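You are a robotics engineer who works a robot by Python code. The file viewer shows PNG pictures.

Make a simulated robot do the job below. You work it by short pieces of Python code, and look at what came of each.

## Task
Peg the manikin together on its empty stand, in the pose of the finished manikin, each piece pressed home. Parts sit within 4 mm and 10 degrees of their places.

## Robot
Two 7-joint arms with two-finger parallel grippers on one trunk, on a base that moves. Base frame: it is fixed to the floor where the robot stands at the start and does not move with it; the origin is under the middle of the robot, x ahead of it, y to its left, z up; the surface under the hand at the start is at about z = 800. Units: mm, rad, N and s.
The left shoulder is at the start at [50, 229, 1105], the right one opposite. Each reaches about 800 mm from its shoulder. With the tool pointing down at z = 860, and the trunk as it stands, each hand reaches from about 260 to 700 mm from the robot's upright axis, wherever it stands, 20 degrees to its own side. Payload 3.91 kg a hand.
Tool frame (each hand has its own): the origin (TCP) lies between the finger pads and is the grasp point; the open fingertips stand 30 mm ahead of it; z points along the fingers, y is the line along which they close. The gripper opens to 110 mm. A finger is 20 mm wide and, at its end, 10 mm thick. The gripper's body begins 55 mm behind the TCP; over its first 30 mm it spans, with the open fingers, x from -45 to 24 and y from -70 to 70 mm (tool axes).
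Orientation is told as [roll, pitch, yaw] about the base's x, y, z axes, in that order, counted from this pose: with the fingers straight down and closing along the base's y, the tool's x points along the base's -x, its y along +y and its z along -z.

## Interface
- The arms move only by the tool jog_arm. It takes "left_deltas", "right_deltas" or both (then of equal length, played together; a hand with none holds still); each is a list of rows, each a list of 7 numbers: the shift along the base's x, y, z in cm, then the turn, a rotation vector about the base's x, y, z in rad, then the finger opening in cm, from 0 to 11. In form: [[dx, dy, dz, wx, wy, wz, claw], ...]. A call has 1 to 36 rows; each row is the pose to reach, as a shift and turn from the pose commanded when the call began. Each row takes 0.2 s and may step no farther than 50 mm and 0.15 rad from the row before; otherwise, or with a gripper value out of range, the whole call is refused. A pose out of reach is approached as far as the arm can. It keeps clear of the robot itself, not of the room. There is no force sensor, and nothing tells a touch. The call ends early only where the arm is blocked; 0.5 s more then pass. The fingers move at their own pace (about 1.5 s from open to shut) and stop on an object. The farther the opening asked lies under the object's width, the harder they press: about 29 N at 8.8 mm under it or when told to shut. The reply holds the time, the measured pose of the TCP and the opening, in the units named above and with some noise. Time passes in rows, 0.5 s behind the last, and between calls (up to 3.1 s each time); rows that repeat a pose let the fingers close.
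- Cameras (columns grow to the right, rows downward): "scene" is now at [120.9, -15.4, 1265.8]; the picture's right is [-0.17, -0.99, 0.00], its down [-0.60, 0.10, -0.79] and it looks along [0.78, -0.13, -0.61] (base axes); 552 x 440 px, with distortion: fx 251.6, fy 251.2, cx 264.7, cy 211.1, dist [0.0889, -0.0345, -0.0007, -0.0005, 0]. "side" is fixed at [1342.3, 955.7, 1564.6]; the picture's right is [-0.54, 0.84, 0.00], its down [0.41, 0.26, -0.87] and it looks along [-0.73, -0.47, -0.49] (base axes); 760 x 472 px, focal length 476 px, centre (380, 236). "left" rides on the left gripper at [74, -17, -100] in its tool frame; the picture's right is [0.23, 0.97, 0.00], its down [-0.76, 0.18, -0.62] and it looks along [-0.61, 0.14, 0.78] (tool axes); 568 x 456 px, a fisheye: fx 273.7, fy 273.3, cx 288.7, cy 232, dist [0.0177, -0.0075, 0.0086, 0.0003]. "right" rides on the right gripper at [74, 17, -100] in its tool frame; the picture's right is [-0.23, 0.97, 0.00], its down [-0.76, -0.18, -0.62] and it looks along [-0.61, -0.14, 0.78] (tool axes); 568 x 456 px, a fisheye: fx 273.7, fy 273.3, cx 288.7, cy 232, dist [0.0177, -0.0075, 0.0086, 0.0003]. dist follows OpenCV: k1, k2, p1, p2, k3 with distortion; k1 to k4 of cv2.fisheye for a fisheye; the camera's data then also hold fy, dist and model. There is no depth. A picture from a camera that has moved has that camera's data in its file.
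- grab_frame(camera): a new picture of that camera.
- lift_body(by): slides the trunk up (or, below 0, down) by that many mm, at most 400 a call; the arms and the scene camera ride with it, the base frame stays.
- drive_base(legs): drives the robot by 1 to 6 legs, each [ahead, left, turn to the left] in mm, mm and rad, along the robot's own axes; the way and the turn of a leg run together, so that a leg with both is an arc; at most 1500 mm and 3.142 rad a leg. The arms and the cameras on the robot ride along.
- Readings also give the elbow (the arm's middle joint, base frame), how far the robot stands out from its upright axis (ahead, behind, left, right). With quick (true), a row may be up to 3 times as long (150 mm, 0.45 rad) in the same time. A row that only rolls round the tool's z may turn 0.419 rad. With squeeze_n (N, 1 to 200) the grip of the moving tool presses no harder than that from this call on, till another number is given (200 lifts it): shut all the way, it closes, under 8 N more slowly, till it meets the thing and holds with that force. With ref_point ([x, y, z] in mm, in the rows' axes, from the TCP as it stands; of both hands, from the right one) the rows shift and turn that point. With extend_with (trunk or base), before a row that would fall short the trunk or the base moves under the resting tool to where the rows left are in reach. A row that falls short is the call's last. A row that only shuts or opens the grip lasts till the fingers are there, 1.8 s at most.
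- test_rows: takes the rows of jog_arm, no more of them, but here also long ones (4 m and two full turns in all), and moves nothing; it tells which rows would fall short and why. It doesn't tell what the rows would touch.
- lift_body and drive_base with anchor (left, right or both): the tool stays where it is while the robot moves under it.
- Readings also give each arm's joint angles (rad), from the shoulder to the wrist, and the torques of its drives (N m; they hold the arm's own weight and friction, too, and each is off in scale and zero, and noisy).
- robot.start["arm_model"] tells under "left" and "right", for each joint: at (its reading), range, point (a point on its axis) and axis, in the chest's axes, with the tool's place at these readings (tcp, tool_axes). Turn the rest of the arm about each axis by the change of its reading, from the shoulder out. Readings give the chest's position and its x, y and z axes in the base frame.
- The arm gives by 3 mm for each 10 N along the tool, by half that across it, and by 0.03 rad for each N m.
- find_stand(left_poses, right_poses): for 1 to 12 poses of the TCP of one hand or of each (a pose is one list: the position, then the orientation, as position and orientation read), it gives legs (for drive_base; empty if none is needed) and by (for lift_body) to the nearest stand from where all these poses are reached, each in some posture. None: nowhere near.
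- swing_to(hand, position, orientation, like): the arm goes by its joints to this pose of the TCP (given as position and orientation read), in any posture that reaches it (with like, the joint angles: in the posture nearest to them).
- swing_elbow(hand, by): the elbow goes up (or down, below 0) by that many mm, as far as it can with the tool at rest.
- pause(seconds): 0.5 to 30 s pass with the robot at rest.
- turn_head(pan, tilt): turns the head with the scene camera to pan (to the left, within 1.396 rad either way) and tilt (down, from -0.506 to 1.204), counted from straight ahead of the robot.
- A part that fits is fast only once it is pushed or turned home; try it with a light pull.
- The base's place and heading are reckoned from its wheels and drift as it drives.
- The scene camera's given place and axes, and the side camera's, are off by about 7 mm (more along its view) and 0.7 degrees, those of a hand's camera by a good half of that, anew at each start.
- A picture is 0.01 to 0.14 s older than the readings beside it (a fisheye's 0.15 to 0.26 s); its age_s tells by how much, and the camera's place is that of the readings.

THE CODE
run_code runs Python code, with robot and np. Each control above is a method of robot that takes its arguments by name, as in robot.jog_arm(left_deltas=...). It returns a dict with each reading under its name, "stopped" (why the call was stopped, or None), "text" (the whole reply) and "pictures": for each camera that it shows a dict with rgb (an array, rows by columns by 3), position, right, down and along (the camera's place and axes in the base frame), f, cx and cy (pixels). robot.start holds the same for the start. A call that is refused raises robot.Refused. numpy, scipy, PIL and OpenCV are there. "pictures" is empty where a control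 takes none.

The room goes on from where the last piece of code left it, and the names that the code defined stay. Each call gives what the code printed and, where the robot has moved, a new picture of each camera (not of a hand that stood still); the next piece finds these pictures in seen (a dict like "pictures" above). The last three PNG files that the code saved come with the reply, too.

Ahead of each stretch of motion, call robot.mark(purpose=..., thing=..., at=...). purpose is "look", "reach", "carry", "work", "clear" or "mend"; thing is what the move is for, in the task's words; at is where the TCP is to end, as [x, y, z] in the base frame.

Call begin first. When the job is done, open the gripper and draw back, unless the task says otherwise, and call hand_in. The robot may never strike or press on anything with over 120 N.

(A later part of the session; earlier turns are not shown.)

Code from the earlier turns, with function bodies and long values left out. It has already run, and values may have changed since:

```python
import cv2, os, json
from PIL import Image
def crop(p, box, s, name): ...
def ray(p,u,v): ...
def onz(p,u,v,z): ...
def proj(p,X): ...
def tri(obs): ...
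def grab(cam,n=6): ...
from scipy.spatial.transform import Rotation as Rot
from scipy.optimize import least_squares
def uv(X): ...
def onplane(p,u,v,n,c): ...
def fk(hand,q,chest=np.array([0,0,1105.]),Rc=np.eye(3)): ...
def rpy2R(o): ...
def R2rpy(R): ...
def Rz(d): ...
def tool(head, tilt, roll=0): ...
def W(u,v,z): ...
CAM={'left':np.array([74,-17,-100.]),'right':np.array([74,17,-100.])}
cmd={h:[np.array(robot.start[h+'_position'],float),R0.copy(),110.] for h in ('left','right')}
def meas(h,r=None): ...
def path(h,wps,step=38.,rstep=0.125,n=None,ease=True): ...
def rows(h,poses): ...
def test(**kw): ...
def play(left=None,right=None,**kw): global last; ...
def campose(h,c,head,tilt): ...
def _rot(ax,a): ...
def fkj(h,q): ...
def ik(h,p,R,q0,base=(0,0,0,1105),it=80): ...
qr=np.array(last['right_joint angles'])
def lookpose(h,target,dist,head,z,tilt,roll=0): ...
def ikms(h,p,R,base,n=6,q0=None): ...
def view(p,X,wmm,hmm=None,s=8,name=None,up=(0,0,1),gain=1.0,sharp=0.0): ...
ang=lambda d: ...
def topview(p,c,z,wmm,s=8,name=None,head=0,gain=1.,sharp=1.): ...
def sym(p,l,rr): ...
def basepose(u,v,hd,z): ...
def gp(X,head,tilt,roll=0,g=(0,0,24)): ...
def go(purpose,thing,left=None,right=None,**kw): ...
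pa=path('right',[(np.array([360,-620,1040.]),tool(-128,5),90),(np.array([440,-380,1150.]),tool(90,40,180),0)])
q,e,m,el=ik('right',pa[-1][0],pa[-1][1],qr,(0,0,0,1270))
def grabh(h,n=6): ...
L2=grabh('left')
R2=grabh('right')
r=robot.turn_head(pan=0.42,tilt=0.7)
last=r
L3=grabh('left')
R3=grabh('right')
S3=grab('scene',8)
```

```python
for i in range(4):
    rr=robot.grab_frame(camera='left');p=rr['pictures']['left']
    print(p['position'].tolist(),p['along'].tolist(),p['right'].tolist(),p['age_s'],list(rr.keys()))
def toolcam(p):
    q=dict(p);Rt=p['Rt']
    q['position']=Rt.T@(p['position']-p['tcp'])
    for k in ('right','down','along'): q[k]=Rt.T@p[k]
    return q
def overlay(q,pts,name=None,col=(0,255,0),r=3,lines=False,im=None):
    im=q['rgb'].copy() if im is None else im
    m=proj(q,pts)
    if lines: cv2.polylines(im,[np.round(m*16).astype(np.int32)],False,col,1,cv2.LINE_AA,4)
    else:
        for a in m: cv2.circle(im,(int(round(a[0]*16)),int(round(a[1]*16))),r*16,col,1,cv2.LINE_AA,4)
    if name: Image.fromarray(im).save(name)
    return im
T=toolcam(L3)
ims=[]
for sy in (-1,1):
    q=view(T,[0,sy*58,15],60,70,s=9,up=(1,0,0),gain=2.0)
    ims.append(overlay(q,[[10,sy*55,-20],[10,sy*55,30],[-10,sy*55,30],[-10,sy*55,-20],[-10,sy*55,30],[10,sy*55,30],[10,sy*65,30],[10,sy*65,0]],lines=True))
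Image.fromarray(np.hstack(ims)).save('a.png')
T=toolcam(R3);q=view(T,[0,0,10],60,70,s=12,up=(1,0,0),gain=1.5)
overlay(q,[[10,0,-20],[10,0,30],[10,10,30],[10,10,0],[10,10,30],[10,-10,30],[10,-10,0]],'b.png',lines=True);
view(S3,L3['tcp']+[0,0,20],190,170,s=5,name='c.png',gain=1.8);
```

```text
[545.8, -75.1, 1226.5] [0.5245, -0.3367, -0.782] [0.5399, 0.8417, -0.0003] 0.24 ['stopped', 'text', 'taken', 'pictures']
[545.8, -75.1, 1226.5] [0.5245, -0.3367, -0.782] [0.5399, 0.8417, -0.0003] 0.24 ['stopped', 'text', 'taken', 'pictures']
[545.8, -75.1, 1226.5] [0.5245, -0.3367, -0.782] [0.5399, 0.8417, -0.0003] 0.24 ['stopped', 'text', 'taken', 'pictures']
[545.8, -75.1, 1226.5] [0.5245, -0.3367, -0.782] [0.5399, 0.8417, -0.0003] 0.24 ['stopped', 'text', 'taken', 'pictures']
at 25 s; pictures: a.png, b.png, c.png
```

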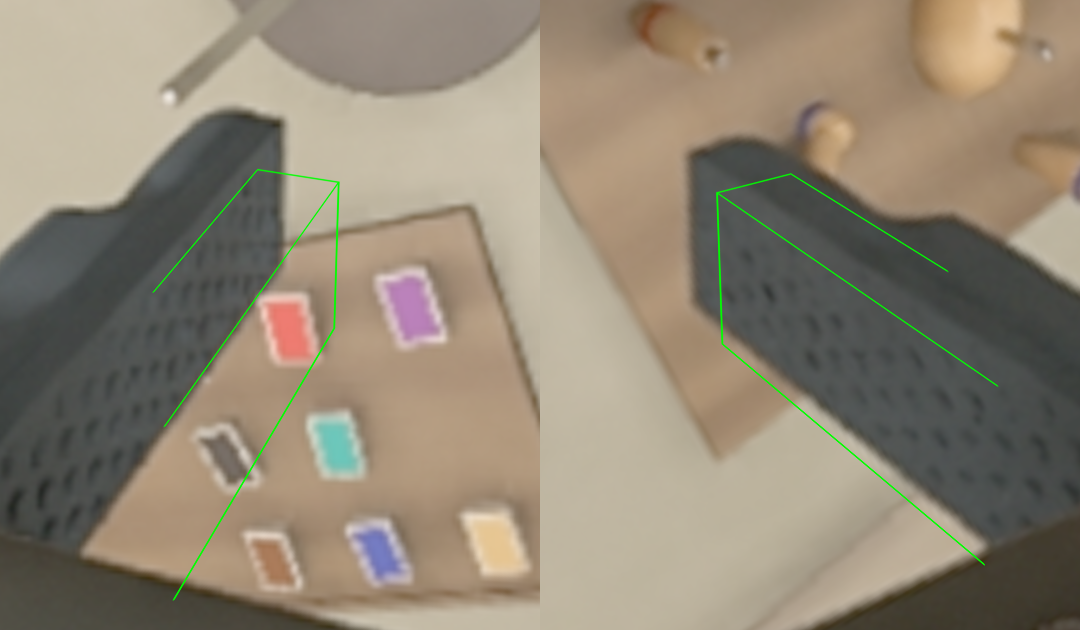

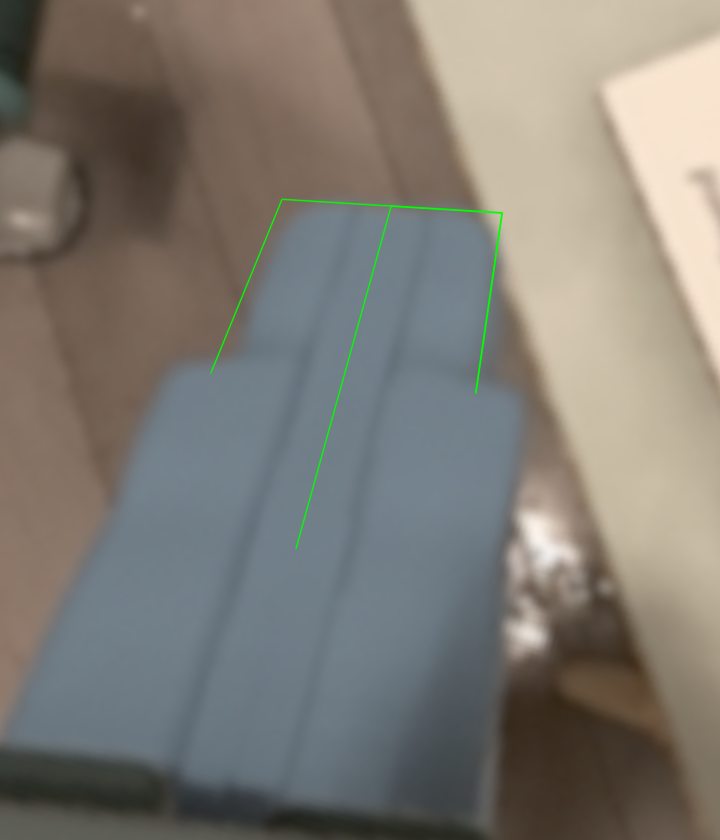

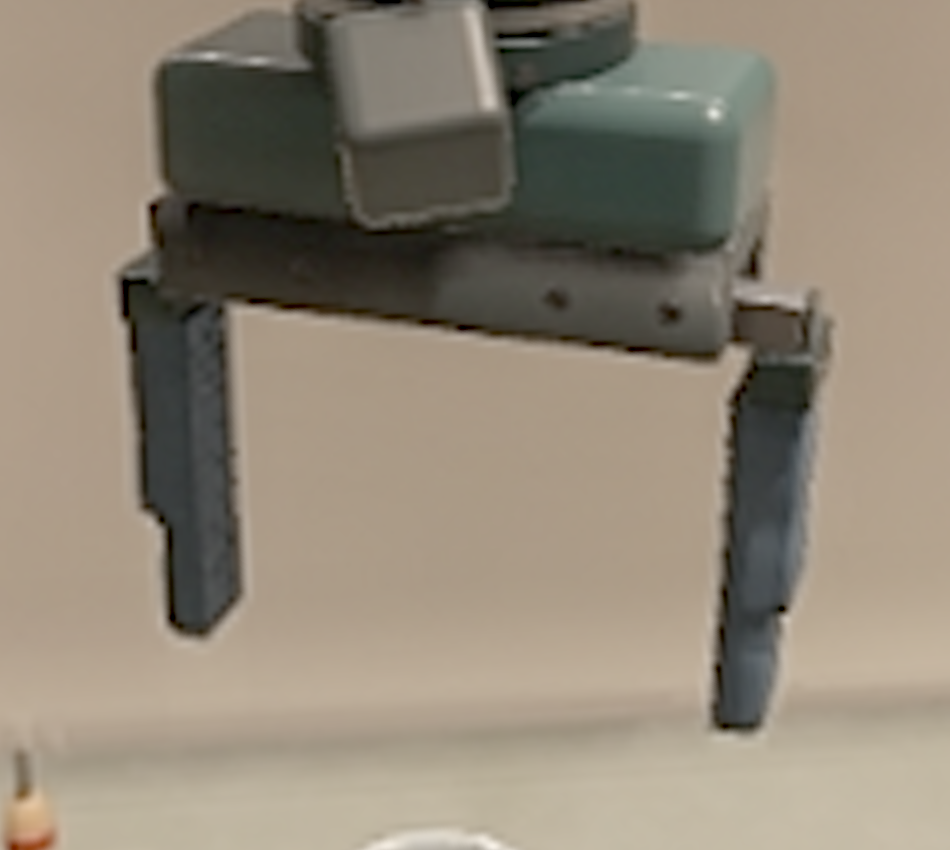

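```python
from scipy.spatial import cKDTree
def _box(x,y,z,d=6):
    g=[np.linspace(a,b,max(2,int(abs(b-a)/d)+1)) for a,b in (x,y,z)]
    Pp=np.array(np.meshgrid(*g)).reshape(3,-1).T
    on=np.zeros(len(Pp),bool)
    for i,(a,b) in enumerate((x,y,z)): on|=np.isclose(Pp[:,i],a)|np.isclose(Pp[:,i],b)
    return Pp[on]
def _cyl(c,r,z0,z1,d=4):
    n=max(8,int(2*np.pi*r/d));a=np.arange(n)*2*np.pi/n;out=[]
    for z in np.linspace(z0,z1,max(2,int(abs(z1-z0)/d)+1)): out.append(np.c_[c[0]+r*np.cos(a),c[1]+r*np.sin(a),np.full(n,z)])
    for rr in np.arange(0,r,d): out.append(np.c_[c[0]+rr*np.cos(a),c[1]+rr*np.sin(a),np.full(n,z1)])
    return np.vstack(out)
def hand_pts(h,w):
    sy=-1 if h=='left' else 1;o={}
    o['fingers']=np.vstack([_box((-10,10),(s*w/2,s*(w/2+10)),(0,30),2) for s in (1,-1)]+[_box((-10,10),(s*w/2,s*(w/2+15)),(-55,2),4) for s in (1,-1)])
    o['body']=np.vstack([_box((-24,24),(-63,63),(-110,-55),4),_box((-58,-24),(-28,28),(-128,-80),5),_cyl((0,0),44,-110,-235,8)])
    o['cam']=np.vstack([_box((62,108),(sy*20-22,sy*20+22),(-137,-90)),_box((40,70),(sy*15-10,sy*15+10),(-160,-115))])
    return o
OBS={}
def clearance(h,pose,skip=(),top=4,other=None):
    p,R,w=pose;res=[]
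    for k,pts in hand_pts(h,w).items():
        X=pts@R.T+p;tr=cKDTree(X)
        res.append((round(float(X[:,2].min()-806),1),k,'board level'))
        for n,O in OBS.items():
            if n in skip: continue
            if np.linalg.norm(O[0][:2]-p[:2])>420: continue
            res.append((round(float(tr.query(O)[0].min()),1),k,n))
        if other is not None:
            oh='right' if h=='left' else 'left'
            O=np.vstack(list(hand_pts(oh,other[2]).values()))@other[1].T+other[0]
            res.append((round(float(tr.query(O[::3])[0].min()),1),k,'other hand'))
    return sorted(res)[:top]
sc=onz(L3,203,105,815);print('stand',sc,uv(sc))
OBS['rod']=_cyl(sc,3,815,978,2);OBS['stand']=_cyl(sc,64,800,814)
def obspose(target,los,dist,z,head,tilt):
    c=np.array([target[0]-dist*np.cos(np.radians(los)),target[1]-dist*np.sin(np.radians(los)),z])
    R=tool(head,tilt,180);return (c-R@CAM['right'],R,0.)
O1=obspose(sc,50,175,932,42,68)
Lp=(*gp(sc+W(-15,-20,5),-19.5,25),18)
print(clearance('right',O1,other=Lp,top=6));print(clearance('left',Lp,other=O1,top=6))
BP=(183.7,105.2,np.degrees(-0.799),1151)
print(ik('right',O1[0],O1[1],qr,BP))
Om=(W(450,-230,960),tool(46,50,180),0.)
bf=W(598,366,812)
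Lm=(W(680,340,1010),tool(25,5),70.)
Lh=(*gp(bf+W(14,-8,55),131,25),36.)
pl=path('left',[Lm]);pr=path('right',[Om],n=len(pl))
print(test(left=pl,right=pr));print(test(left=path('left',[Lm,Lh]),right=path('right',[Om,O1],n=len(path('left',[Lm,Lh])))))
```

```text
stand [ 544.3 -228.5  815. ] [590.1 -18.3 815. ]
[(-3.9, 'body', 'board level'), (-0.6, 'fingers', 'board level'), (15.6, 'fingers', 'stand'), (27.6, 'fingers', 'other hand'), (45.8, 'body', 'other hand'), (55.0, 'cam', 'other hand')]
[(0.3, 'fingers', 'stand'), (1.1, 'fingers', 'rod'), (4.3, 'fingers', 'board level'), (4.4, 'body', 'rod'), (26.5, 'fingers', 'other hand'), (45.1, 'body', 'other hand')]
(array([ 0.8,  0.7, -1.1,  1.3, -0.9,  0.9, -1.6]), np.float64(2.5576468753332244e-13), np.float64(1.0654385677763447), array([  58.3, -347.7,  977.1]))
every row is in reach
right hand would fall short: row 22, 23, 24, 25, 26, 27, 28, 29, 30 (row 22: joint 1, 2 at its end (1 is at the shoulder); short by 12.0 mm and 0.017 rad; another posture of the arm reaches the last pose; with extend_with the robot looks for a place from which the rows are in reach)
at 25 s; pictures: scene, side
```

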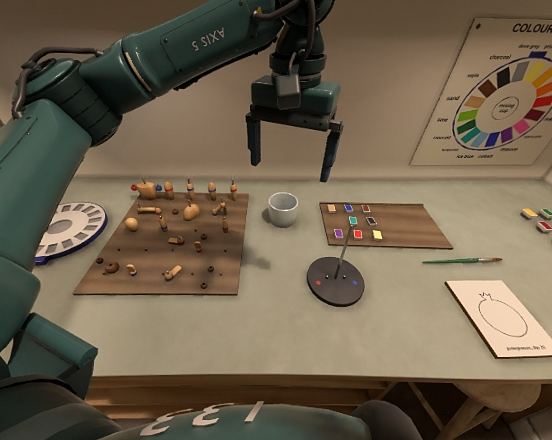

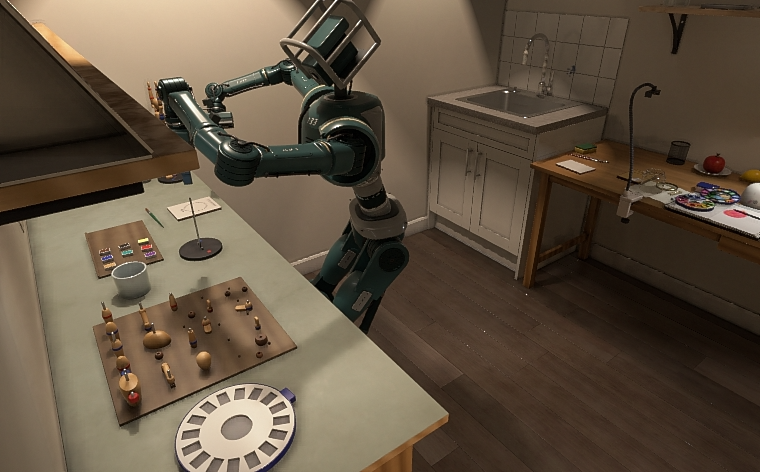

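```python
Om=(W(480,-210,950),tool(42,62,180),0.)
q1,e,m,el=ik('right',Om[0],Om[1],[0.8,0.7,-1.1,1.3,-0.9,0.9,-1.6],BP);print(q1,e,m,el)
q0=np.array(last['right_joint angles'])
for t in np.linspace(0,1,7):
    p,R,pts=fk('right',q0+(q1-q0)*t,np.array([BP[0],BP[1],BP[3]]),Rz(BP[2]))
    print(uv(p),uv(pts[3]),clearance('right',(p,R,0),top=2))
```

```text
[ 1.   1.1 -1.1  1.6 -0.8  1.1 -1.3] 3.356462676560877e-13 0.8932731515305121 [ -32.5 -374.6 1060.9]
[ 374.1 -365.4 1030.7] [  52.6 -360.6 1240.7] [(195.3, 'fingers', 'board level'), (248.8, 'body', 'board level')]
[ 336.9 -399.9 1018.7] [   3.4 -357.6 1217.4] [(183.5, 'fingers', 'board level'), (232.3, 'body', 'board level')]
[ 322.2 -405.9  991.1] [ -24.6 -355.  1177. ] [(157.3, 'fingers', 'board level'), (196.3, 'body', 'board level')]
[ 337.6 -385.5  960.2] [ -26.4 -354.7 1130.1] [(128.1, 'fingers', 'board level'), (154.5, 'body', 'board level')]
[ 378.7 -342.3  939.7] [  -1.8 -357.  1088.5] [(109.2, 'fingers', 'board level'), (124.0, 'body', 'board level')]
[ 431.6 -281.3  937.2] [  44.5 -360.2 1063. ] [(107.9, 'fingers', 'board level'), (115.9, 'body', 'board level')]
[ 480. -210.  950.] [ 104.  -361.4 1060.9] [(121.1, 'fingers', 'board level'), (130.3, 'body', 'board level')]
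at 25 s; pictures: none, as the robot has not moved
```

```python
def swing(h,pose,like,purpose,thing):
    global last
    robot.mark(purpose=purpose,thing=thing,at=[float(x) for x in pose[0]])
    r=robot.swing_to(hand=h,position=[float(x) for x in pose[0]],orientation=[float(x) for x in R2rpy(pose[1])],like=[float(x) for x in like]);last=r
    cmd[h]=[np.array(pose[0]),pose[1],cmd[h][2]]
    p,R=meas(h);print(r['stopped'],p-pose[0],np.degrees(Rot.from_matrix(R@pose[1].T).as_rotvec()),r[h+'_joint angles'],r['clock'])
    return r
swing('right',Om,q1,'look','empty stand')
R4=grabh('right')
Lm=(W(715,350,985),tool(15,0),90.)
r=go('reach','blue foot',left=path('left',[Lm]))
print(r['left_joint angles'])
L4=grabh('left')
topview(L4,W(750,390,0),815,400,2.6,head=-21,name='a.png');
view(R4,sc+[0,0,60],220,260,s=4,name='b.png');
```

```text
None [-0.1  0.8  0.2] [-0.1  0.3  0. ] [0.939, 1.052, -1.056, 1.618, -0.843, 1.089, -1.33] 28.6
left at [792.3  72.7 985.1] err [-0.6  2.2  0.1] rot [0.29, 0.26, 0.13] w 93.8 chest z 1147.8 t 31.3
[1.684, 1.239, -1.628, 1.667, -1.527, 1.623, -1.649]
at 31 s; pictures: scene, right, left, side, a.png, b.png
```

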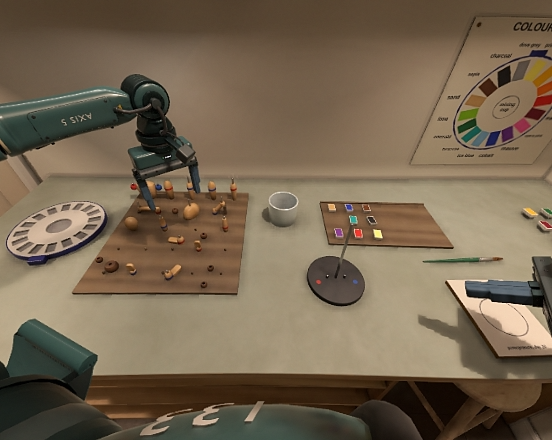

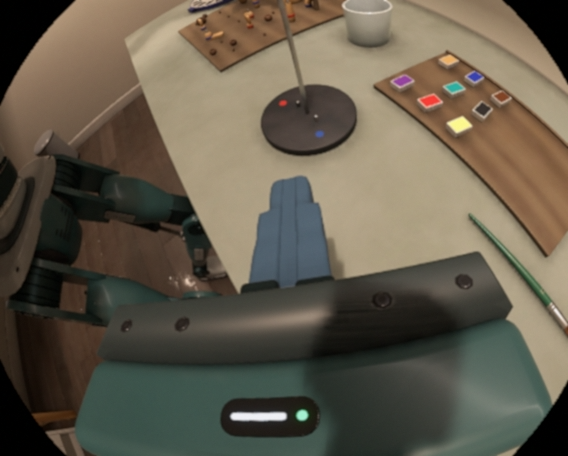

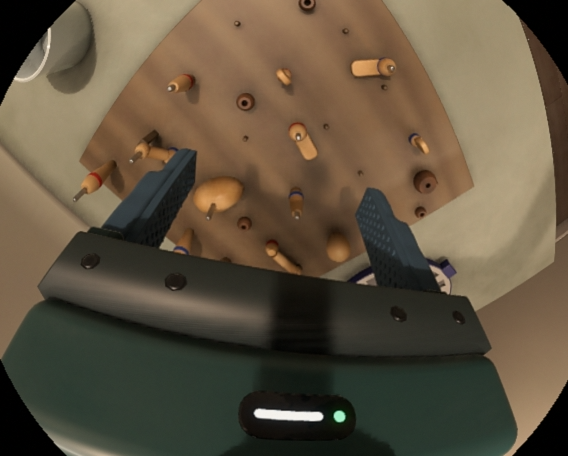

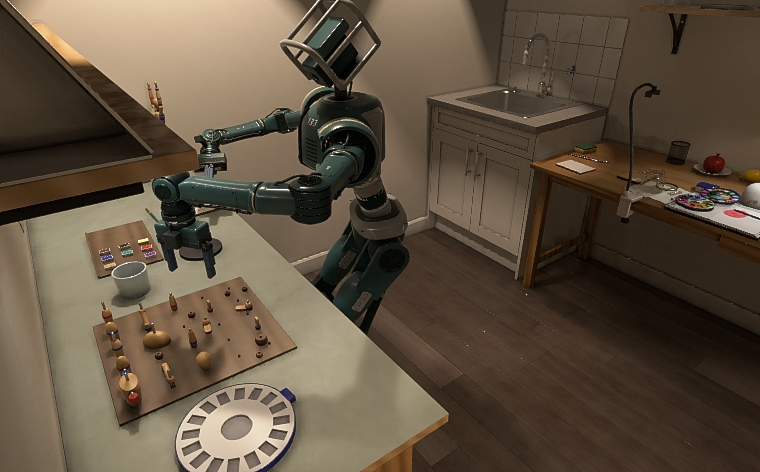

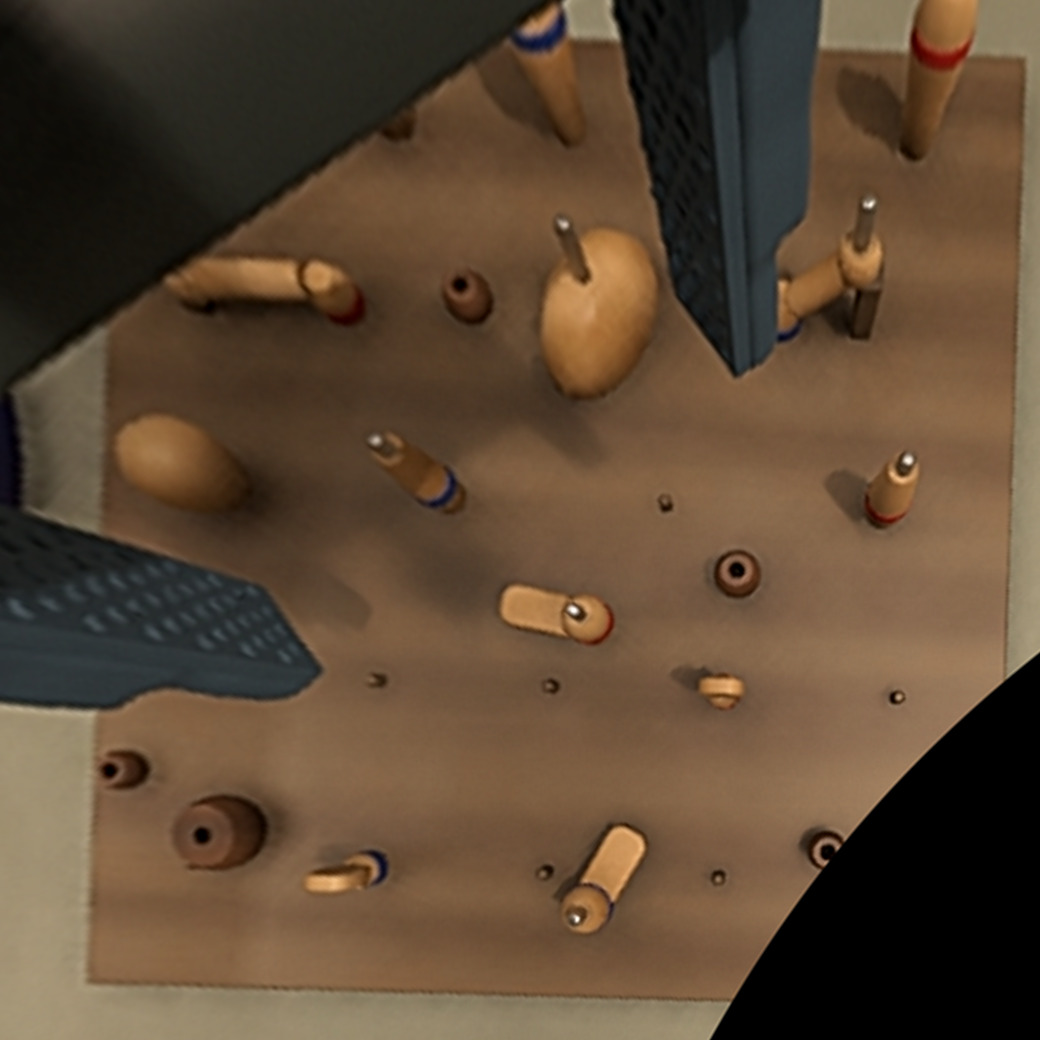

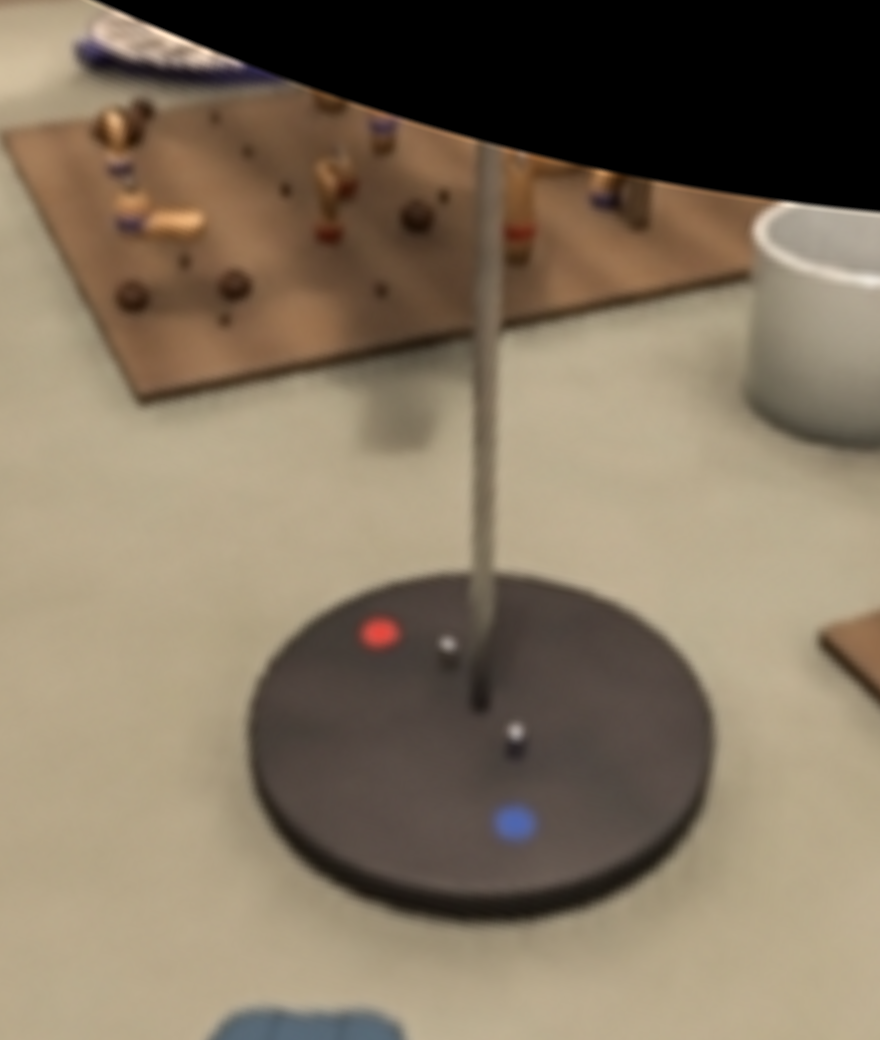

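```python
def Rcam(p):
    M=np.array([p['right'],p['down'],p['along']],float).T;u_,s_,v_=np.linalg.svd(M);return u_@v_
for nm,p in (('L2',L2),('L3',L3),('L4',L4),('R2',R2),('R3',R3),('R4',R4)):
    print(nm,np.round(p['Rt'].T@(p['position']-p['tcp']),2).tolist(),np.round(np.degrees(Rot.from_matrix(p['Rt'].T@Rcam(p)).as_rotvec()),2).tolist())
def tvpt(c,z,wmm,s,head,x,y):
    n=int(wmm*s);return np.array([c[0],c[1],z])-(y-n/2)/s*(Rz(head)@[1,0,0])-(x-n/2)/s*(Rz(head)@[0,1,0])
def blob(p,uv0,rad=3.5,mode='dark',it=4):
    im=p['rgb'].astype(float);c=np.array(uv0,float)
    for i in range(it):
        x0,y0=int(round(c[0])),int(round(c[1]));R_=int(rad)+2
        if min(x0,y0)<R_ or x0+R_>=im.shape[1] or y0+R_>=im.shape[0]: return None
        pt=im[y0-R_:y0+R_+1,x0-R_:x0+R_+1];yy,xx=np.mgrid[y0-R_:y0+R_+1,x0-R_:x0+R_+1]
        g={'dark':-pt.sum(2),'red':pt[...,0]-pt[...,1],'blue':pt[...,2]-pt[...,0],'bright':pt.sum(2)}[mode]
        m=np.clip(rad+.5-np.hypot(xx-c[0],yy-c[1]),0,1)
        lo=np.median(g[(m>0)&(m<1)]);hi=g[m>0].max();w=np.clip(g-(lo+.35*(hi-lo)),0,None)*m
        c=np.array([(w*xx).sum(),(w*yy).sum()])/w.sum()
    return c
c3={'k1':(739,579),'k2':(467,298),'s1':(127,777),'s2':(834,863),'s3':(814,979),'w':(213,836),'p1':(222,690),'p2':(395,696),'p3':(568,703),'p4':(913,713),'p5':(682,520),'p6':(734,894),'p7':(906,900),'p8':(561,887)}
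c4={'k1':(737,569),'k2':(460,285),'s1':(109,771),'s2':(828,851),'w':(202,835),'p2':(378,680),'p3':(550,686),'p4':(897,697),'p5':(665,503),'p6':(717,877),'p8':(546,872)}
OB=[]  # (picture name, point name, pixel)
PIC={'L2':L2,'L3':L3,'L4':L4,'R2':R2,'R3':R3,'R4':R4}
for k,(x,y) in c3.items():
    u0=proj(L3,tvpt(W(750,395,0),818,400,2.6,-21,x,y))[0];u1=blob(L3,u0,2.0 if k[0]!='p' else 3);OB.append(('L3',k,u1));print(k,u1-u0,end='; ')
for k,(x,y) in c4.items():
    u0=proj(L4,tvpt(W(750,390,0),815,400,2.6,-21,x,y))[0];u1=blob(L4,u0,3 if k[0]!='p' else 4);OB.append(('L4',k,u1));print(k,u1-u0,end='; ')
for pn,k,u0 in (('L3','red',(225,91)),('L3','blue',(175,107)),('L2','red',(238,81)),('L2','blue',(197,93)),('R4','red',(283,103)),('R4','blue',(319,134)),('R2','red',(292,27)),('R2','blue',(316,48)),('R3','blue',(312,7))):
    u1=blob(PIC[pn],u0,5,k);print(pn,k,u1)
    if u1 is not None: OB.append((pn,k,u1))
T=toolcam(L3);FING=[]
for sy,cl in ((-1,[(284,121),(283,247)]),(1,[(148,154),(152,302)])):
    q=view(T,[0,sy*58,15],60,70,s=9,up=(1,0,0))
    for sx,c in zip((1,-1),cl):
        o,d=ray(q,*c);FING.append(('left',np.array([sx*10,sy*55.05,30.]),proj(T,o+100*d)[0]))
print(FING)
```

```text
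L2 [73.24, -17.36, -99.16] [-32.45, -25.84, 73.9]
L3 [75.84, -16.76, -99.96] [-32.51, -25.74, 73.82]
L4 [74.93, -17.97, -99.19] [-32.63, -25.84, 73.77]
R2 [73.11, 17.08, -98.96] [-27.25, -34.48, 98.86]
R3 [73.68, 15.19, -98.78] [-27.32, -34.34, 98.82]
R4 [73.87, 17.71, -100.38] [-27.51, -34.4, 98.83]
k1 [-0.1  0.2]; k2 [-0.1  0.1]; s1 [-0.2 -0. ]; s2 [0.3 0.3]; s3 [0.9 0.1]; w [-0.1  0.2]; p1 [-0. -0.]; p2 [-0.2 -0.2]; p3 [0.1 0. ]; p4 [-0.5 -0.5]; p5 [-0.1 -0.1]; p6 [-0.4 -0.3]; p7 [-0.9 -0.6]; p8 [-0.5 -0.5]; k1 [0.2 0.1]; k2 [-0.1  0.2]; s1 [-0.3  0. ]; Traceback (most recent call last):
  File "code25", line 26, in <module>
    u0=proj(L4,tvpt(W(750,390,0),815,400,2.6,-21,x,y))[0];u1=blob(L4,u0,3 if k[0]!='p' else 4);OB.append(('L4',k,u1));print(k,u1-u0,end='; ')
                                                                                                                              ~~^~~
TypeError: unsupported operand type(s) for -: 'NoneType' and 'float'
at 31 s; pictures: none, as the robot has not moved
```

```python
OB=[o for o in OB if o[2] is not None and o[0]=='L3']
for k,(x,y) in c4.items():
    u0=proj(L4,tvpt(W(750,390,0),815,400,2.6,-21,x,y))[0];u1=blob(L4,u0,3 if k[0]!='p' else 4)
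    OB.append(('L4',k,u1 if u1 is not None else u0))
for pn,k,u0 in (('L3','red',(225,91)),('L3','blue',(175,107)),('L2','red',(238,81)),('L2','blue',(197,93)),('R4','red',(283,103)),('R4','blue',(319,134)),('R2','red',(292,27)),('R2','blue',(316,48))):
    u1=blob(PIC[pn],u0,5,k)
    if u1 is not None: OB.append((pn,k,u1))
T=toolcam(L3);FING=[]
for sy,cl in ((-1,[(284,121),(283,247)]),(1,[(148,154),(152,302)])):
    q=view(T,[0,sy*58,15],60,70,s=9,up=(1,0,0))
    for sx,c in zip((1,-1),cl):
        o,d=ray(q,*c);FING.append(('left',np.array([sx*10,sy*55.05,30.]),proj(T,o+100*d)[0]))
NOM={}
for h,ps in (('left',(L2,L3,L4)),('right',(R2,R3,R4))):
    NOM[h]=(CAM[h].copy(),Rot.from_matrix([p['Rt'].T@Rcam(p) for p in ps]).mean().as_matrix())
MNT={h:[NOM[h][0].copy(),NOM[h][1].copy()] for h in NOM}
INTR={k:L3[k] for k in ('f','fy','cx','cy','dist','model')}
def mkcam(h,tcp,Rt,rgb=None,mnt=None):
    m=(mnt or MNT)[h];Rc=Rt@m[1]
    return dict(INTR,rgb=rgb,position=tcp+Rt@m[0],right=Rc[:,0],down=Rc[:,1],along=Rc[:,2],tcp=tcp,Rt=Rt,hand=h)
def prior(p):
    h=p['hand'];R2_=Rcam(p)@NOM[h][1].T
    Rm=Rot.from_matrix([p['Rt'],R2_]).mean().as_matrix()
    return .5*p['tcp']+.5*(p['position']-Rm@NOM[h][0]),Rm
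PTS={}
def BA(pics,fixmount=False,verbose=True):
    obs=[o for o in OB if o[0] in pics]
    cnt={}
    for o in obs: cnt[o[1]]=cnt.get(o[1],0)+1
    names=[k for k in cnt if cnt[k]>=2];obs=[o for o in obs if o[1] in names]
    pr={n:prior(PIC[n]) for n in pics}
    for k in names:
        if k not in PTS: PTS[k]=tri([(mkcam(PIC[o[0]]['hand'],*pr[o[0]]),*o[2]) for o in obs if o[1]==k])[0]
    by={n:([names.index(o[1]) for o in obs if o[0]==n],np.array([o[2] for o in obs if o[0]==n])) for n in pics}
    def unpack(x):
        m={h:[NOM[h][0]+x[6*i:6*i+3],NOM[h][1]@Rot.from_rotvec(x[6*i+3:6*i+6]/100).as_matrix()] for i,h in enumerate(('left','right'))}
        cs={n:mkcam(PIC[n]['hand'],pr[n][0]+x[12+6*i:15+6*i],Rot.from_rotvec(x[15+6*i:18+6*i]/100).as_matrix()@pr[n][1],PIC[n]['rgb'],m) for i,n in enumerate(pics)}
        return m,cs,x[12+6*len(pics):].reshape(-1,3)
    def f(x):
        m,cs,X=unpack(x);res=[]
        for n in pics:
            if len(by[n][0]): res.append(((proj(cs[n],X[by[n][0]])-by[n][1])/.35).ravel())
        for h,Xt,u_ in FING: res.append((proj(mkcam(h,np.zeros(3),np.eye(3),None,m),Xt)[0]-u_)/1.0)
        res.append((x[:12].reshape(-1,6)/[4,4,4,.7,.7,.7]).ravel())
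        res.append((x[12:12+6*len(pics)].reshape(-1,6)/[.55,.55,.55,.12,.12,.12]).ravel())
        return np.concatenate(res)
    s=least_squares(f,np.r_[np.zeros(12+6*len(pics)),np.ravel([PTS[k] for k in names])],loss='soft_l1',f_scale=2.)
    m,cs,X=unpack(s.x);MNT.update(m)
    for k,v in zip(names,X): PTS[k]=v
    sd=np.sqrt(np.diag(np.linalg.inv(s.jac.T@s.jac)))
    if verbose:
        print('mount',np.round(s.x[:12],2).tolist(),'sd',np.round(sd[:12],2).tolist())
        for i,n in enumerate(pics):
            e=np.linalg.norm(proj(cs[n],X[by[n][0]])-by[n][1],axis=1) if len(by[n][0]) else np.zeros(1)
            print(n,np.round(s.x[12+6*i:18+6*i],2).tolist(),'px',round(e.mean(),2),round(e.max(),2))
        print('fing',[np.round(proj(mkcam(h,np.zeros(3),np.eye(3)),Xt)[0]-u_,1).tolist() for h,Xt,u_ in FING])
    return cs
CS=BA(['L2','L3','L4','R2','R4'])
for k,v in PTS.items(): print(k,uv(v))
```

```text
mount [-7.41, 4.98, 2.44, 0.76, 0.8, -0.65, -0.16, -2.64, -0.47, -0.14, -0.21, -0.1] sd [0.75, 0.73, 0.77, 0.39, 0.4, 0.32, 3.75, 2.61, 3.32, 0.45, 0.6, 0.44]
L2 [0.37, -0.14, 0.02, -0.03, -0.08, 0.02] px 0.16 0.26
L3 [-0.43, 0.25, -0.03, 0.08, 0.06, 0.02] px 0.19 0.39
L4 [0.09, -0.14, -0.0, -0.05, -0.0, -0.02] px 0.12 0.21
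R2 [0.02, -0.04, -0.0, -0.01, -0.0, -0.01] px 0.03 0.04
R4 [-0.06, 0.06, 0.01, 0.0, 0.0, 0.01] px 0.07 0.09
fing [[0.7, -1.5], [0.2, 4.9], [0.1, -1.6], [-0.8, 1.2]]
k1 [731.6 314.7 815.5]
k2 [839.3 421.3 813.7]
s1 [653.1 550.8 816. ]
s2 [624.1 278.7 813.1]
w [629.8 511.  822.5]
p2 [689.1 456.3 803.5]
p3 [687.4 387.2 804.4]
p4 [684.4 251.8 799.6]
p5 [759.5 343.7 802.5]
p6 [612.6 322.  800.7]
p8 [614.1 389.4 802.9]
red [584.7  23.1 810.1]
blue [585.8 -60.9 809.8]
at 31 s; pictures: none, as the robot has not moved
```

```python
FING=[f for i,f in enumerate(FING) if i!=1]
CS=BA(['L2','L3','L4','R2','R4'],verbose=False)
def t2(c3_,c4_): return tri([(CS['L3'],*proj(L3,tvpt(W(750,395,0),818,400,2.6,-21,*c3_))[0]),(CS['L4'],*proj(L4,tvpt(W(750,390,0),815,400,2.6,-21,*c4_))[0])])
for nm,a,b in (('bfoot peg',(568,908),(576,916)),('rfoot peg',(570,612),(574,610)),('bfore',(360,434),(377,442)),('rfore',(854,455),(906,461)),('pelvis',(527,230),(563,224))):
    X,e=t2(a,b);print(nm,uv(X),e)
sc=(PTS['red']+PTS['blue'])/2+W(10,0,0);print(uv(sc))
OBS['rod']=_cyl(sc,3,810,975,2);OBS['stand']=_cyl(sc,64,797,810)
bf=t2((568,908),(576,916))[0];bf[2]=806
Lh=(*gp(bf+W(14,-8,42),131,25),34.)
O1=obspose(sc,50,180,945,42,72)
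print(clearance('right',O1),uv(Lh[0]))
pl=path('left',[(W(660,350,940),tool(75,12),60),Lh]);pr=path('right',[O1],n=len(pl))
r=go('reach','blue foot',left=pl,right=pr)
print(r['left_joint angles'],r['right_joint angles'])
L5=grabh('left');R5=grabh('right');PIC['L5']=L5;PIC['R5']=R5
def cal(p): return mkcam(p['hand'],*prior(p),p['rgb'])
v5=view(cal(L5),bf+W(10,-5,5),110,110,s=9,name='a.png')
w5=view(cal(R5),sc,150,130,s=7,name='b.png',gain=1.3)
```

```text
bfoot peg [602.5 370.6 830.4] [0.2, 0.2]
rfoot peg [713.3 372.6 826.8] [0.1, 0.1]
bfore [761.8 427.8 855.7] [0.4, 0.4]
rfore [757.6 257.3 852.9] [0.3, 0.3]
pelvis [830.  367.8 858.6] [0.2, 0.2]
[594.  -18.7 810. ]
[(7.3, 'body', 'board level'), (18.9, 'fingers', 'board level'), (22.3, 'fingers', 'stand'), (71.5, 'fingers', 'rod')] [625.4 357.8 869.8]
left at [709.9 110.3 869.8] err [-2.2  0.4  0. ] rot [-0.12, 0.1, 0.28] w 34.0 chest z 1150.8 t 36.0
right at [ 473.8 -307.   843. ] err [-0.6  0.3 -0.7] rot [0.07, 0.35, 0.27] w 0.1 chest z 1150.8 t 36.0
[1.454, 1.162, -1.765, 1.691, -1.454, 1.665, 0.471] [0.77, 0.648, -1.068, 1.302, -0.834, 0.956, -1.587]
at 36 s; pictures: scene, right, left, side, a.png, b.png
```

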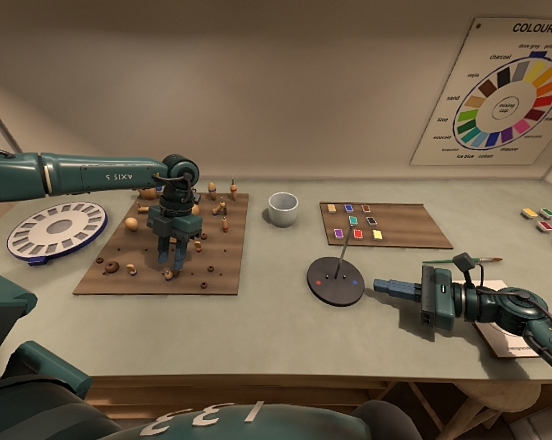

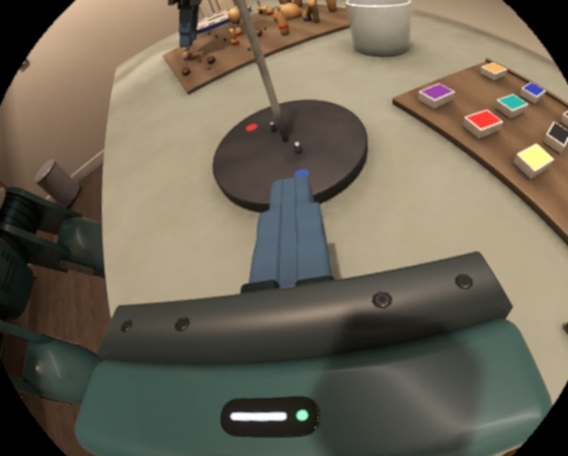

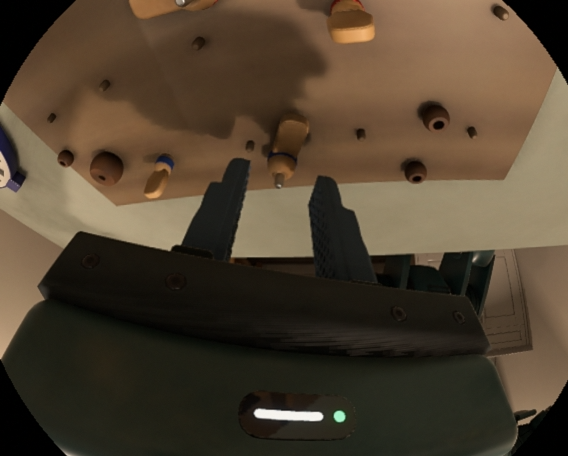

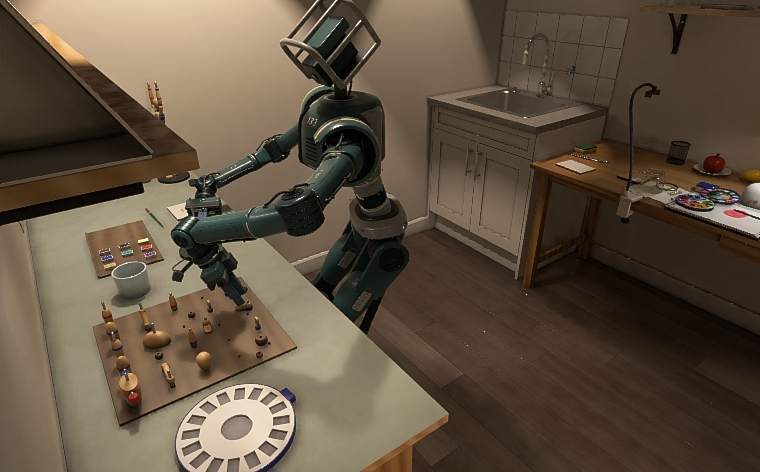

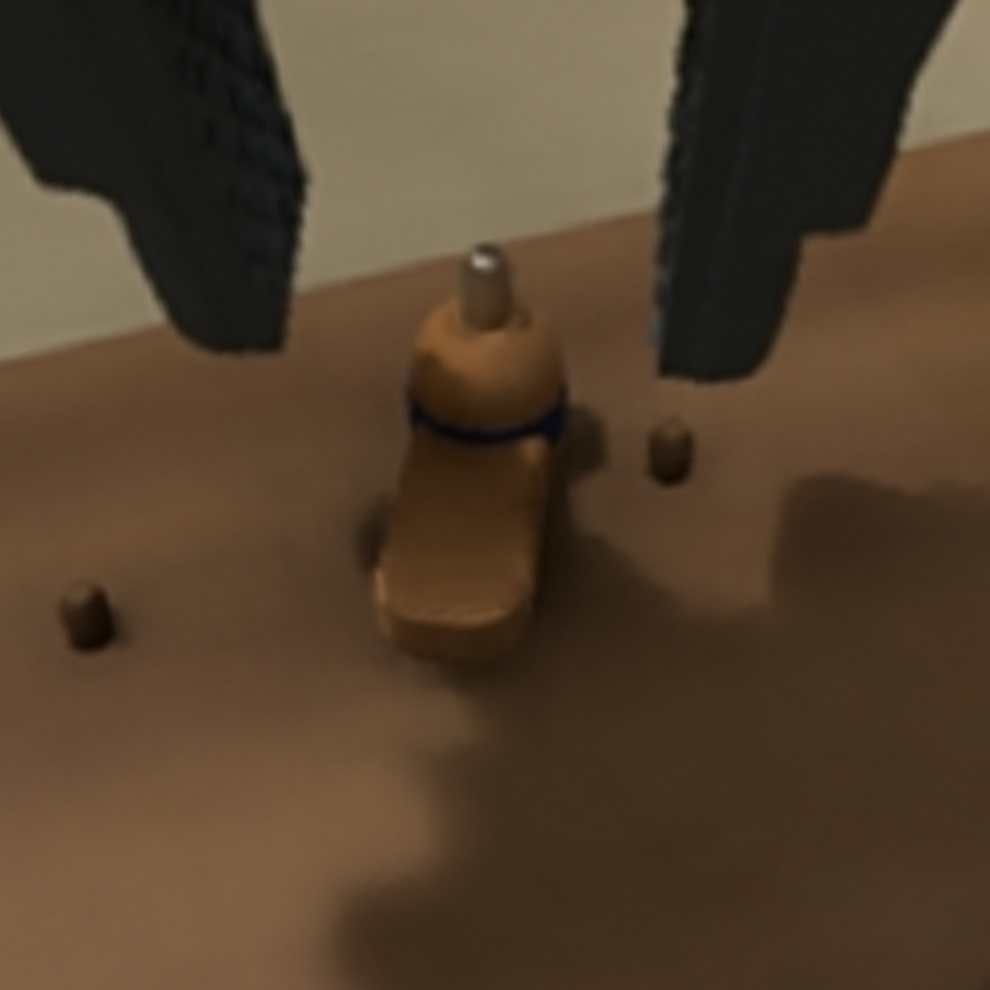

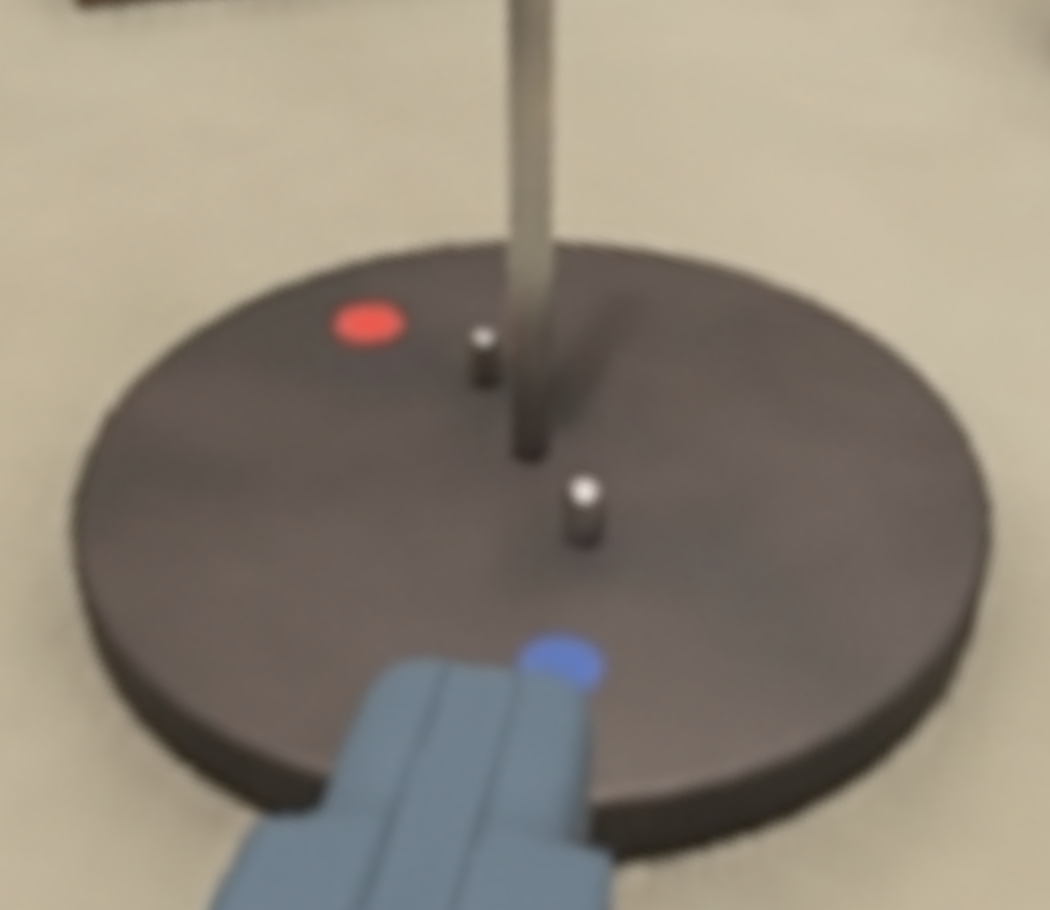

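```python
def addobs(pn,names,rad={},show=True,cam=None):
    c=cam or cal(PIC[pn])
    for k in names:
        u0=proj(c,PTS[k])[0]
        D=np.linalg.norm(PTS[k]-c['position']);px=273.7/D
        md=k if k in ('red','blue') else 'dark'
        r_={'p':5.5,'k':3.6,'s':3.4,'w':3.8,'r':8,'b':8}[k[0]]*px
        u1=blob(PIC[pn],u0,max(r_,2.),md,it=6)
        if u1 is None: continue
        OB[:]=[o for o in OB if not(o[0]==pn and o[1]==k)];OB.append((pn,k,u1))
        if show: print(k,(u1-u0).round(1),end='; ')
for k,u0 in (('s2',(438,124)),('s1',(62,163)),('w',(103,178)),('s3',(418,178))):
    OB.append(('L5',k,blob(L5,u0,4 if k in('s2','s3') else 2.8)))
for k,u0 in (('p6',(360,134)),('p8',(249,145)),('p7',(472,132)),('p3',(198,43)),('p2',(103,86)),('p1',(51,118)),('p4',(500,12))):
    u1=blob(L5,u0,7 if k not in('p1',) else 5)
    if u1 is not None: OB.append(('L5',k,u1))
def raw(q,x,y):
    o,d=ray(q,x,y);return proj(q['src'],o+100*d)[0]
for sx,sy,c in ((1,1,(283,350)),(1,-1,(660,376)),(-1,1,(307,181))):
    FING.append(('left',np.array([sx*10,sy*17.,30]),raw(v5,*c)))
q=view(toolcam(R3),[0,0,10],60,70,s=12,up=(1,0,0));FING.append(('right',np.array([10,0,30.]),raw(q,389,206)))
addobs('R5',['red'])
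for pn,k,u0 in (('R5','pegb',(297.5,144.5)),('R5','pegr',(272,125)),('R4','pegb',(316,116)),('R4','pegr',(298.5,102)),('L3','pegb',(189,109.5)),('L3','pegr',(213,102.5))):
    u1=blob(PIC[pn],u0,2.5,'bright');print(pn,k,u1);OB.append((pn,k,u1))
CS=BA(['L2','L3','L4','L5','R2','R4','R5'])
for k,v in PTS.items(): print(k,uv(v))
ims=[]
for n in ('L5',):
    im=overlay(dict(CS[n],rgb=cv2.convertScaleAbs(PIC[n]['rgb'],alpha=1.8)),np.array(list(PTS.values())),r=1)
    crop(im,(20,0,548,220),2,'a.png')
```

```text
red [-1.   0.6]; R5 pegb [296.5 143.5]
R5 pegr [271.2 122.8]
R4 pegb [316.  116.3]
R4 pegr [297.9 101.8]
L3 pegb [187.9 109.9]
L3 pegr [211.9 102.7]
mount [-6.07, 5.08, 1.3, 0.64, 0.54, -0.73, 0.31, -0.74, 0.59, -0.27, -0.65, -0.09] sd [0.61, 0.5, 0.74, 0.25, 0.25, 0.2, 1.67, 0.98, 2.53, 0.33, 0.54, 0.44]
L2 [0.65, -0.07, 0.0, -0.01, -0.13, 0.03] px 0.25 0.36
L3 [0.02, 0.37, 0.14, 0.07, -0.0, 0.07] px 0.22 0.57
L4 [-0.84, -0.38, 0.44, -0.09, 0.09, -0.01] px 0.31 0.72
L5 [0.35, -0.08, -0.57, 0.05, -0.03, -0.06] px 0.17 0.51
R2 [0.11, -0.08, 0.03, -0.01, -0.02, -0.02] px 0.06 0.08
R4 [-0.34, 0.24, -0.09, 0.01, 0.03, 0.04] px 0.07 0.13
R5 [-0.03, -0.0, 0.02, 0.0, -0.0, 0.0] px 0.06 0.07
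fing [[1.9, -0.3], [-0.8, -0.8], [-1.5, 1.6], [-0.9, -0.6], [2.6, 0.7], [-1.6, 1.7], [0.4, -0.3]]
k1 [729.7 312.9 820. ]
k2 [836.4 418.3 818.3]
s1 [652.1 548.2 818.3]
s2 [623.3 277.3 816.7]
w [628.7 508.1 825. ]
p2 [687.4 452.5 808.5]
p3 [686.1 385.1 808. ]
p4 [682.9 250.4 805.8]
p5 [757.3 341.6 807.1]
p6 [611.8 320.1 807.3]
p8 [613.5 387.4 807.6]
red [584.5  22.6 811. ]
blue [585.3 -61.4 811.1]
s3 [578.2 285.4 817. ]
p1 [689.  519.4 810.1]
p7 [609.  251.4 806. ]
pegb [597.1 -39.4 818.9]
pegr [596.7   0.8 818.7]
at 36 s; pictures: a.png
```

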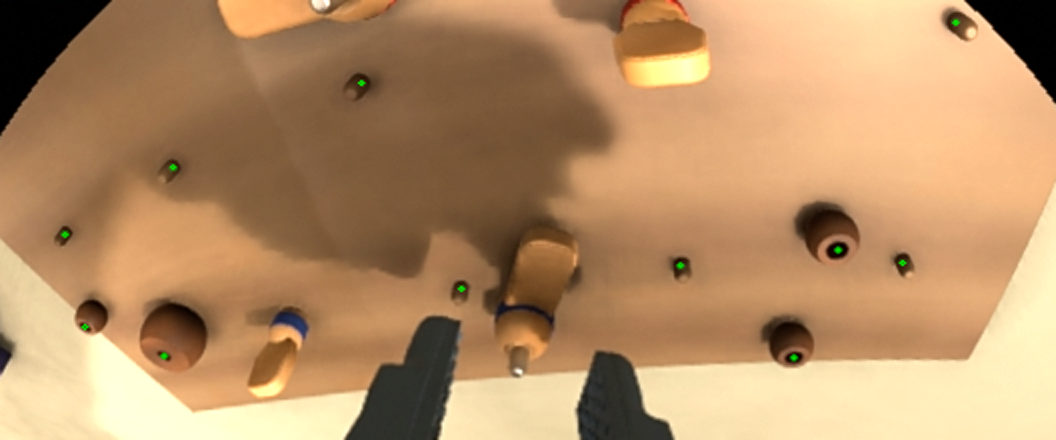

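```python
def sheet(items,name,R_=10,s=10,cols=5,gain=1.5):
    tiles=[]
    for pn,(u,v) in items:
        u,v=int(round(u)),int(round(v));im=cv2.copyMakeBorder(PIC[pn]['rgb'],R_,R_,R_,R_,cv2.BORDER_CONSTANT)[v:v+2*R_+1,u:u+2*R_+1]
        im=cv2.resize(im,None,fx=s,fy=s,interpolation=cv2.INTER_CUBIC);im=(255*(im/255)**(1/gain)).astype(np.uint8)
        c=(2*R_+1)*s//2
        for a in (0,2*c-12): cv2.line(im,(c,a),(c,a+12),(0,255,0),1);cv2.line(im,(a,c),(a+12,c),(0,255,0),1)
        cv2.putText(im,f'{pn} {u},{v}',(2,14),0,.45,(255,255,255),1);tiles.append(im)
    while len(tiles)%cols: tiles.append(tiles[0]*0)
    Image.fromarray(np.vstack([np.hstack(tiles[i:i+cols]) for i in range(0,len(tiles),cols)])).save(name)
IT=[('L5',(117,204)),('L5',(504,179)),('L4',(473,186)),('L4',(80,160)),('L3',(348,50)),('L3',(533,59)),('L3',(359,247)),('L2',(334,48)),('L2',(495,51)),('L2',(349,214)),('R4',(222,70)),('R4',(179,32)),('R5',(189,92)),('R5',(165,55)),('L5',(279,185)),('L4',(391,68)),('L3',(457,77)),('L5',(180,2)),('L4',(298,137)),('L3',(455,140))]
sheet(IT,'a.png')
```

```text
at 36 s; pictures: a.png
```

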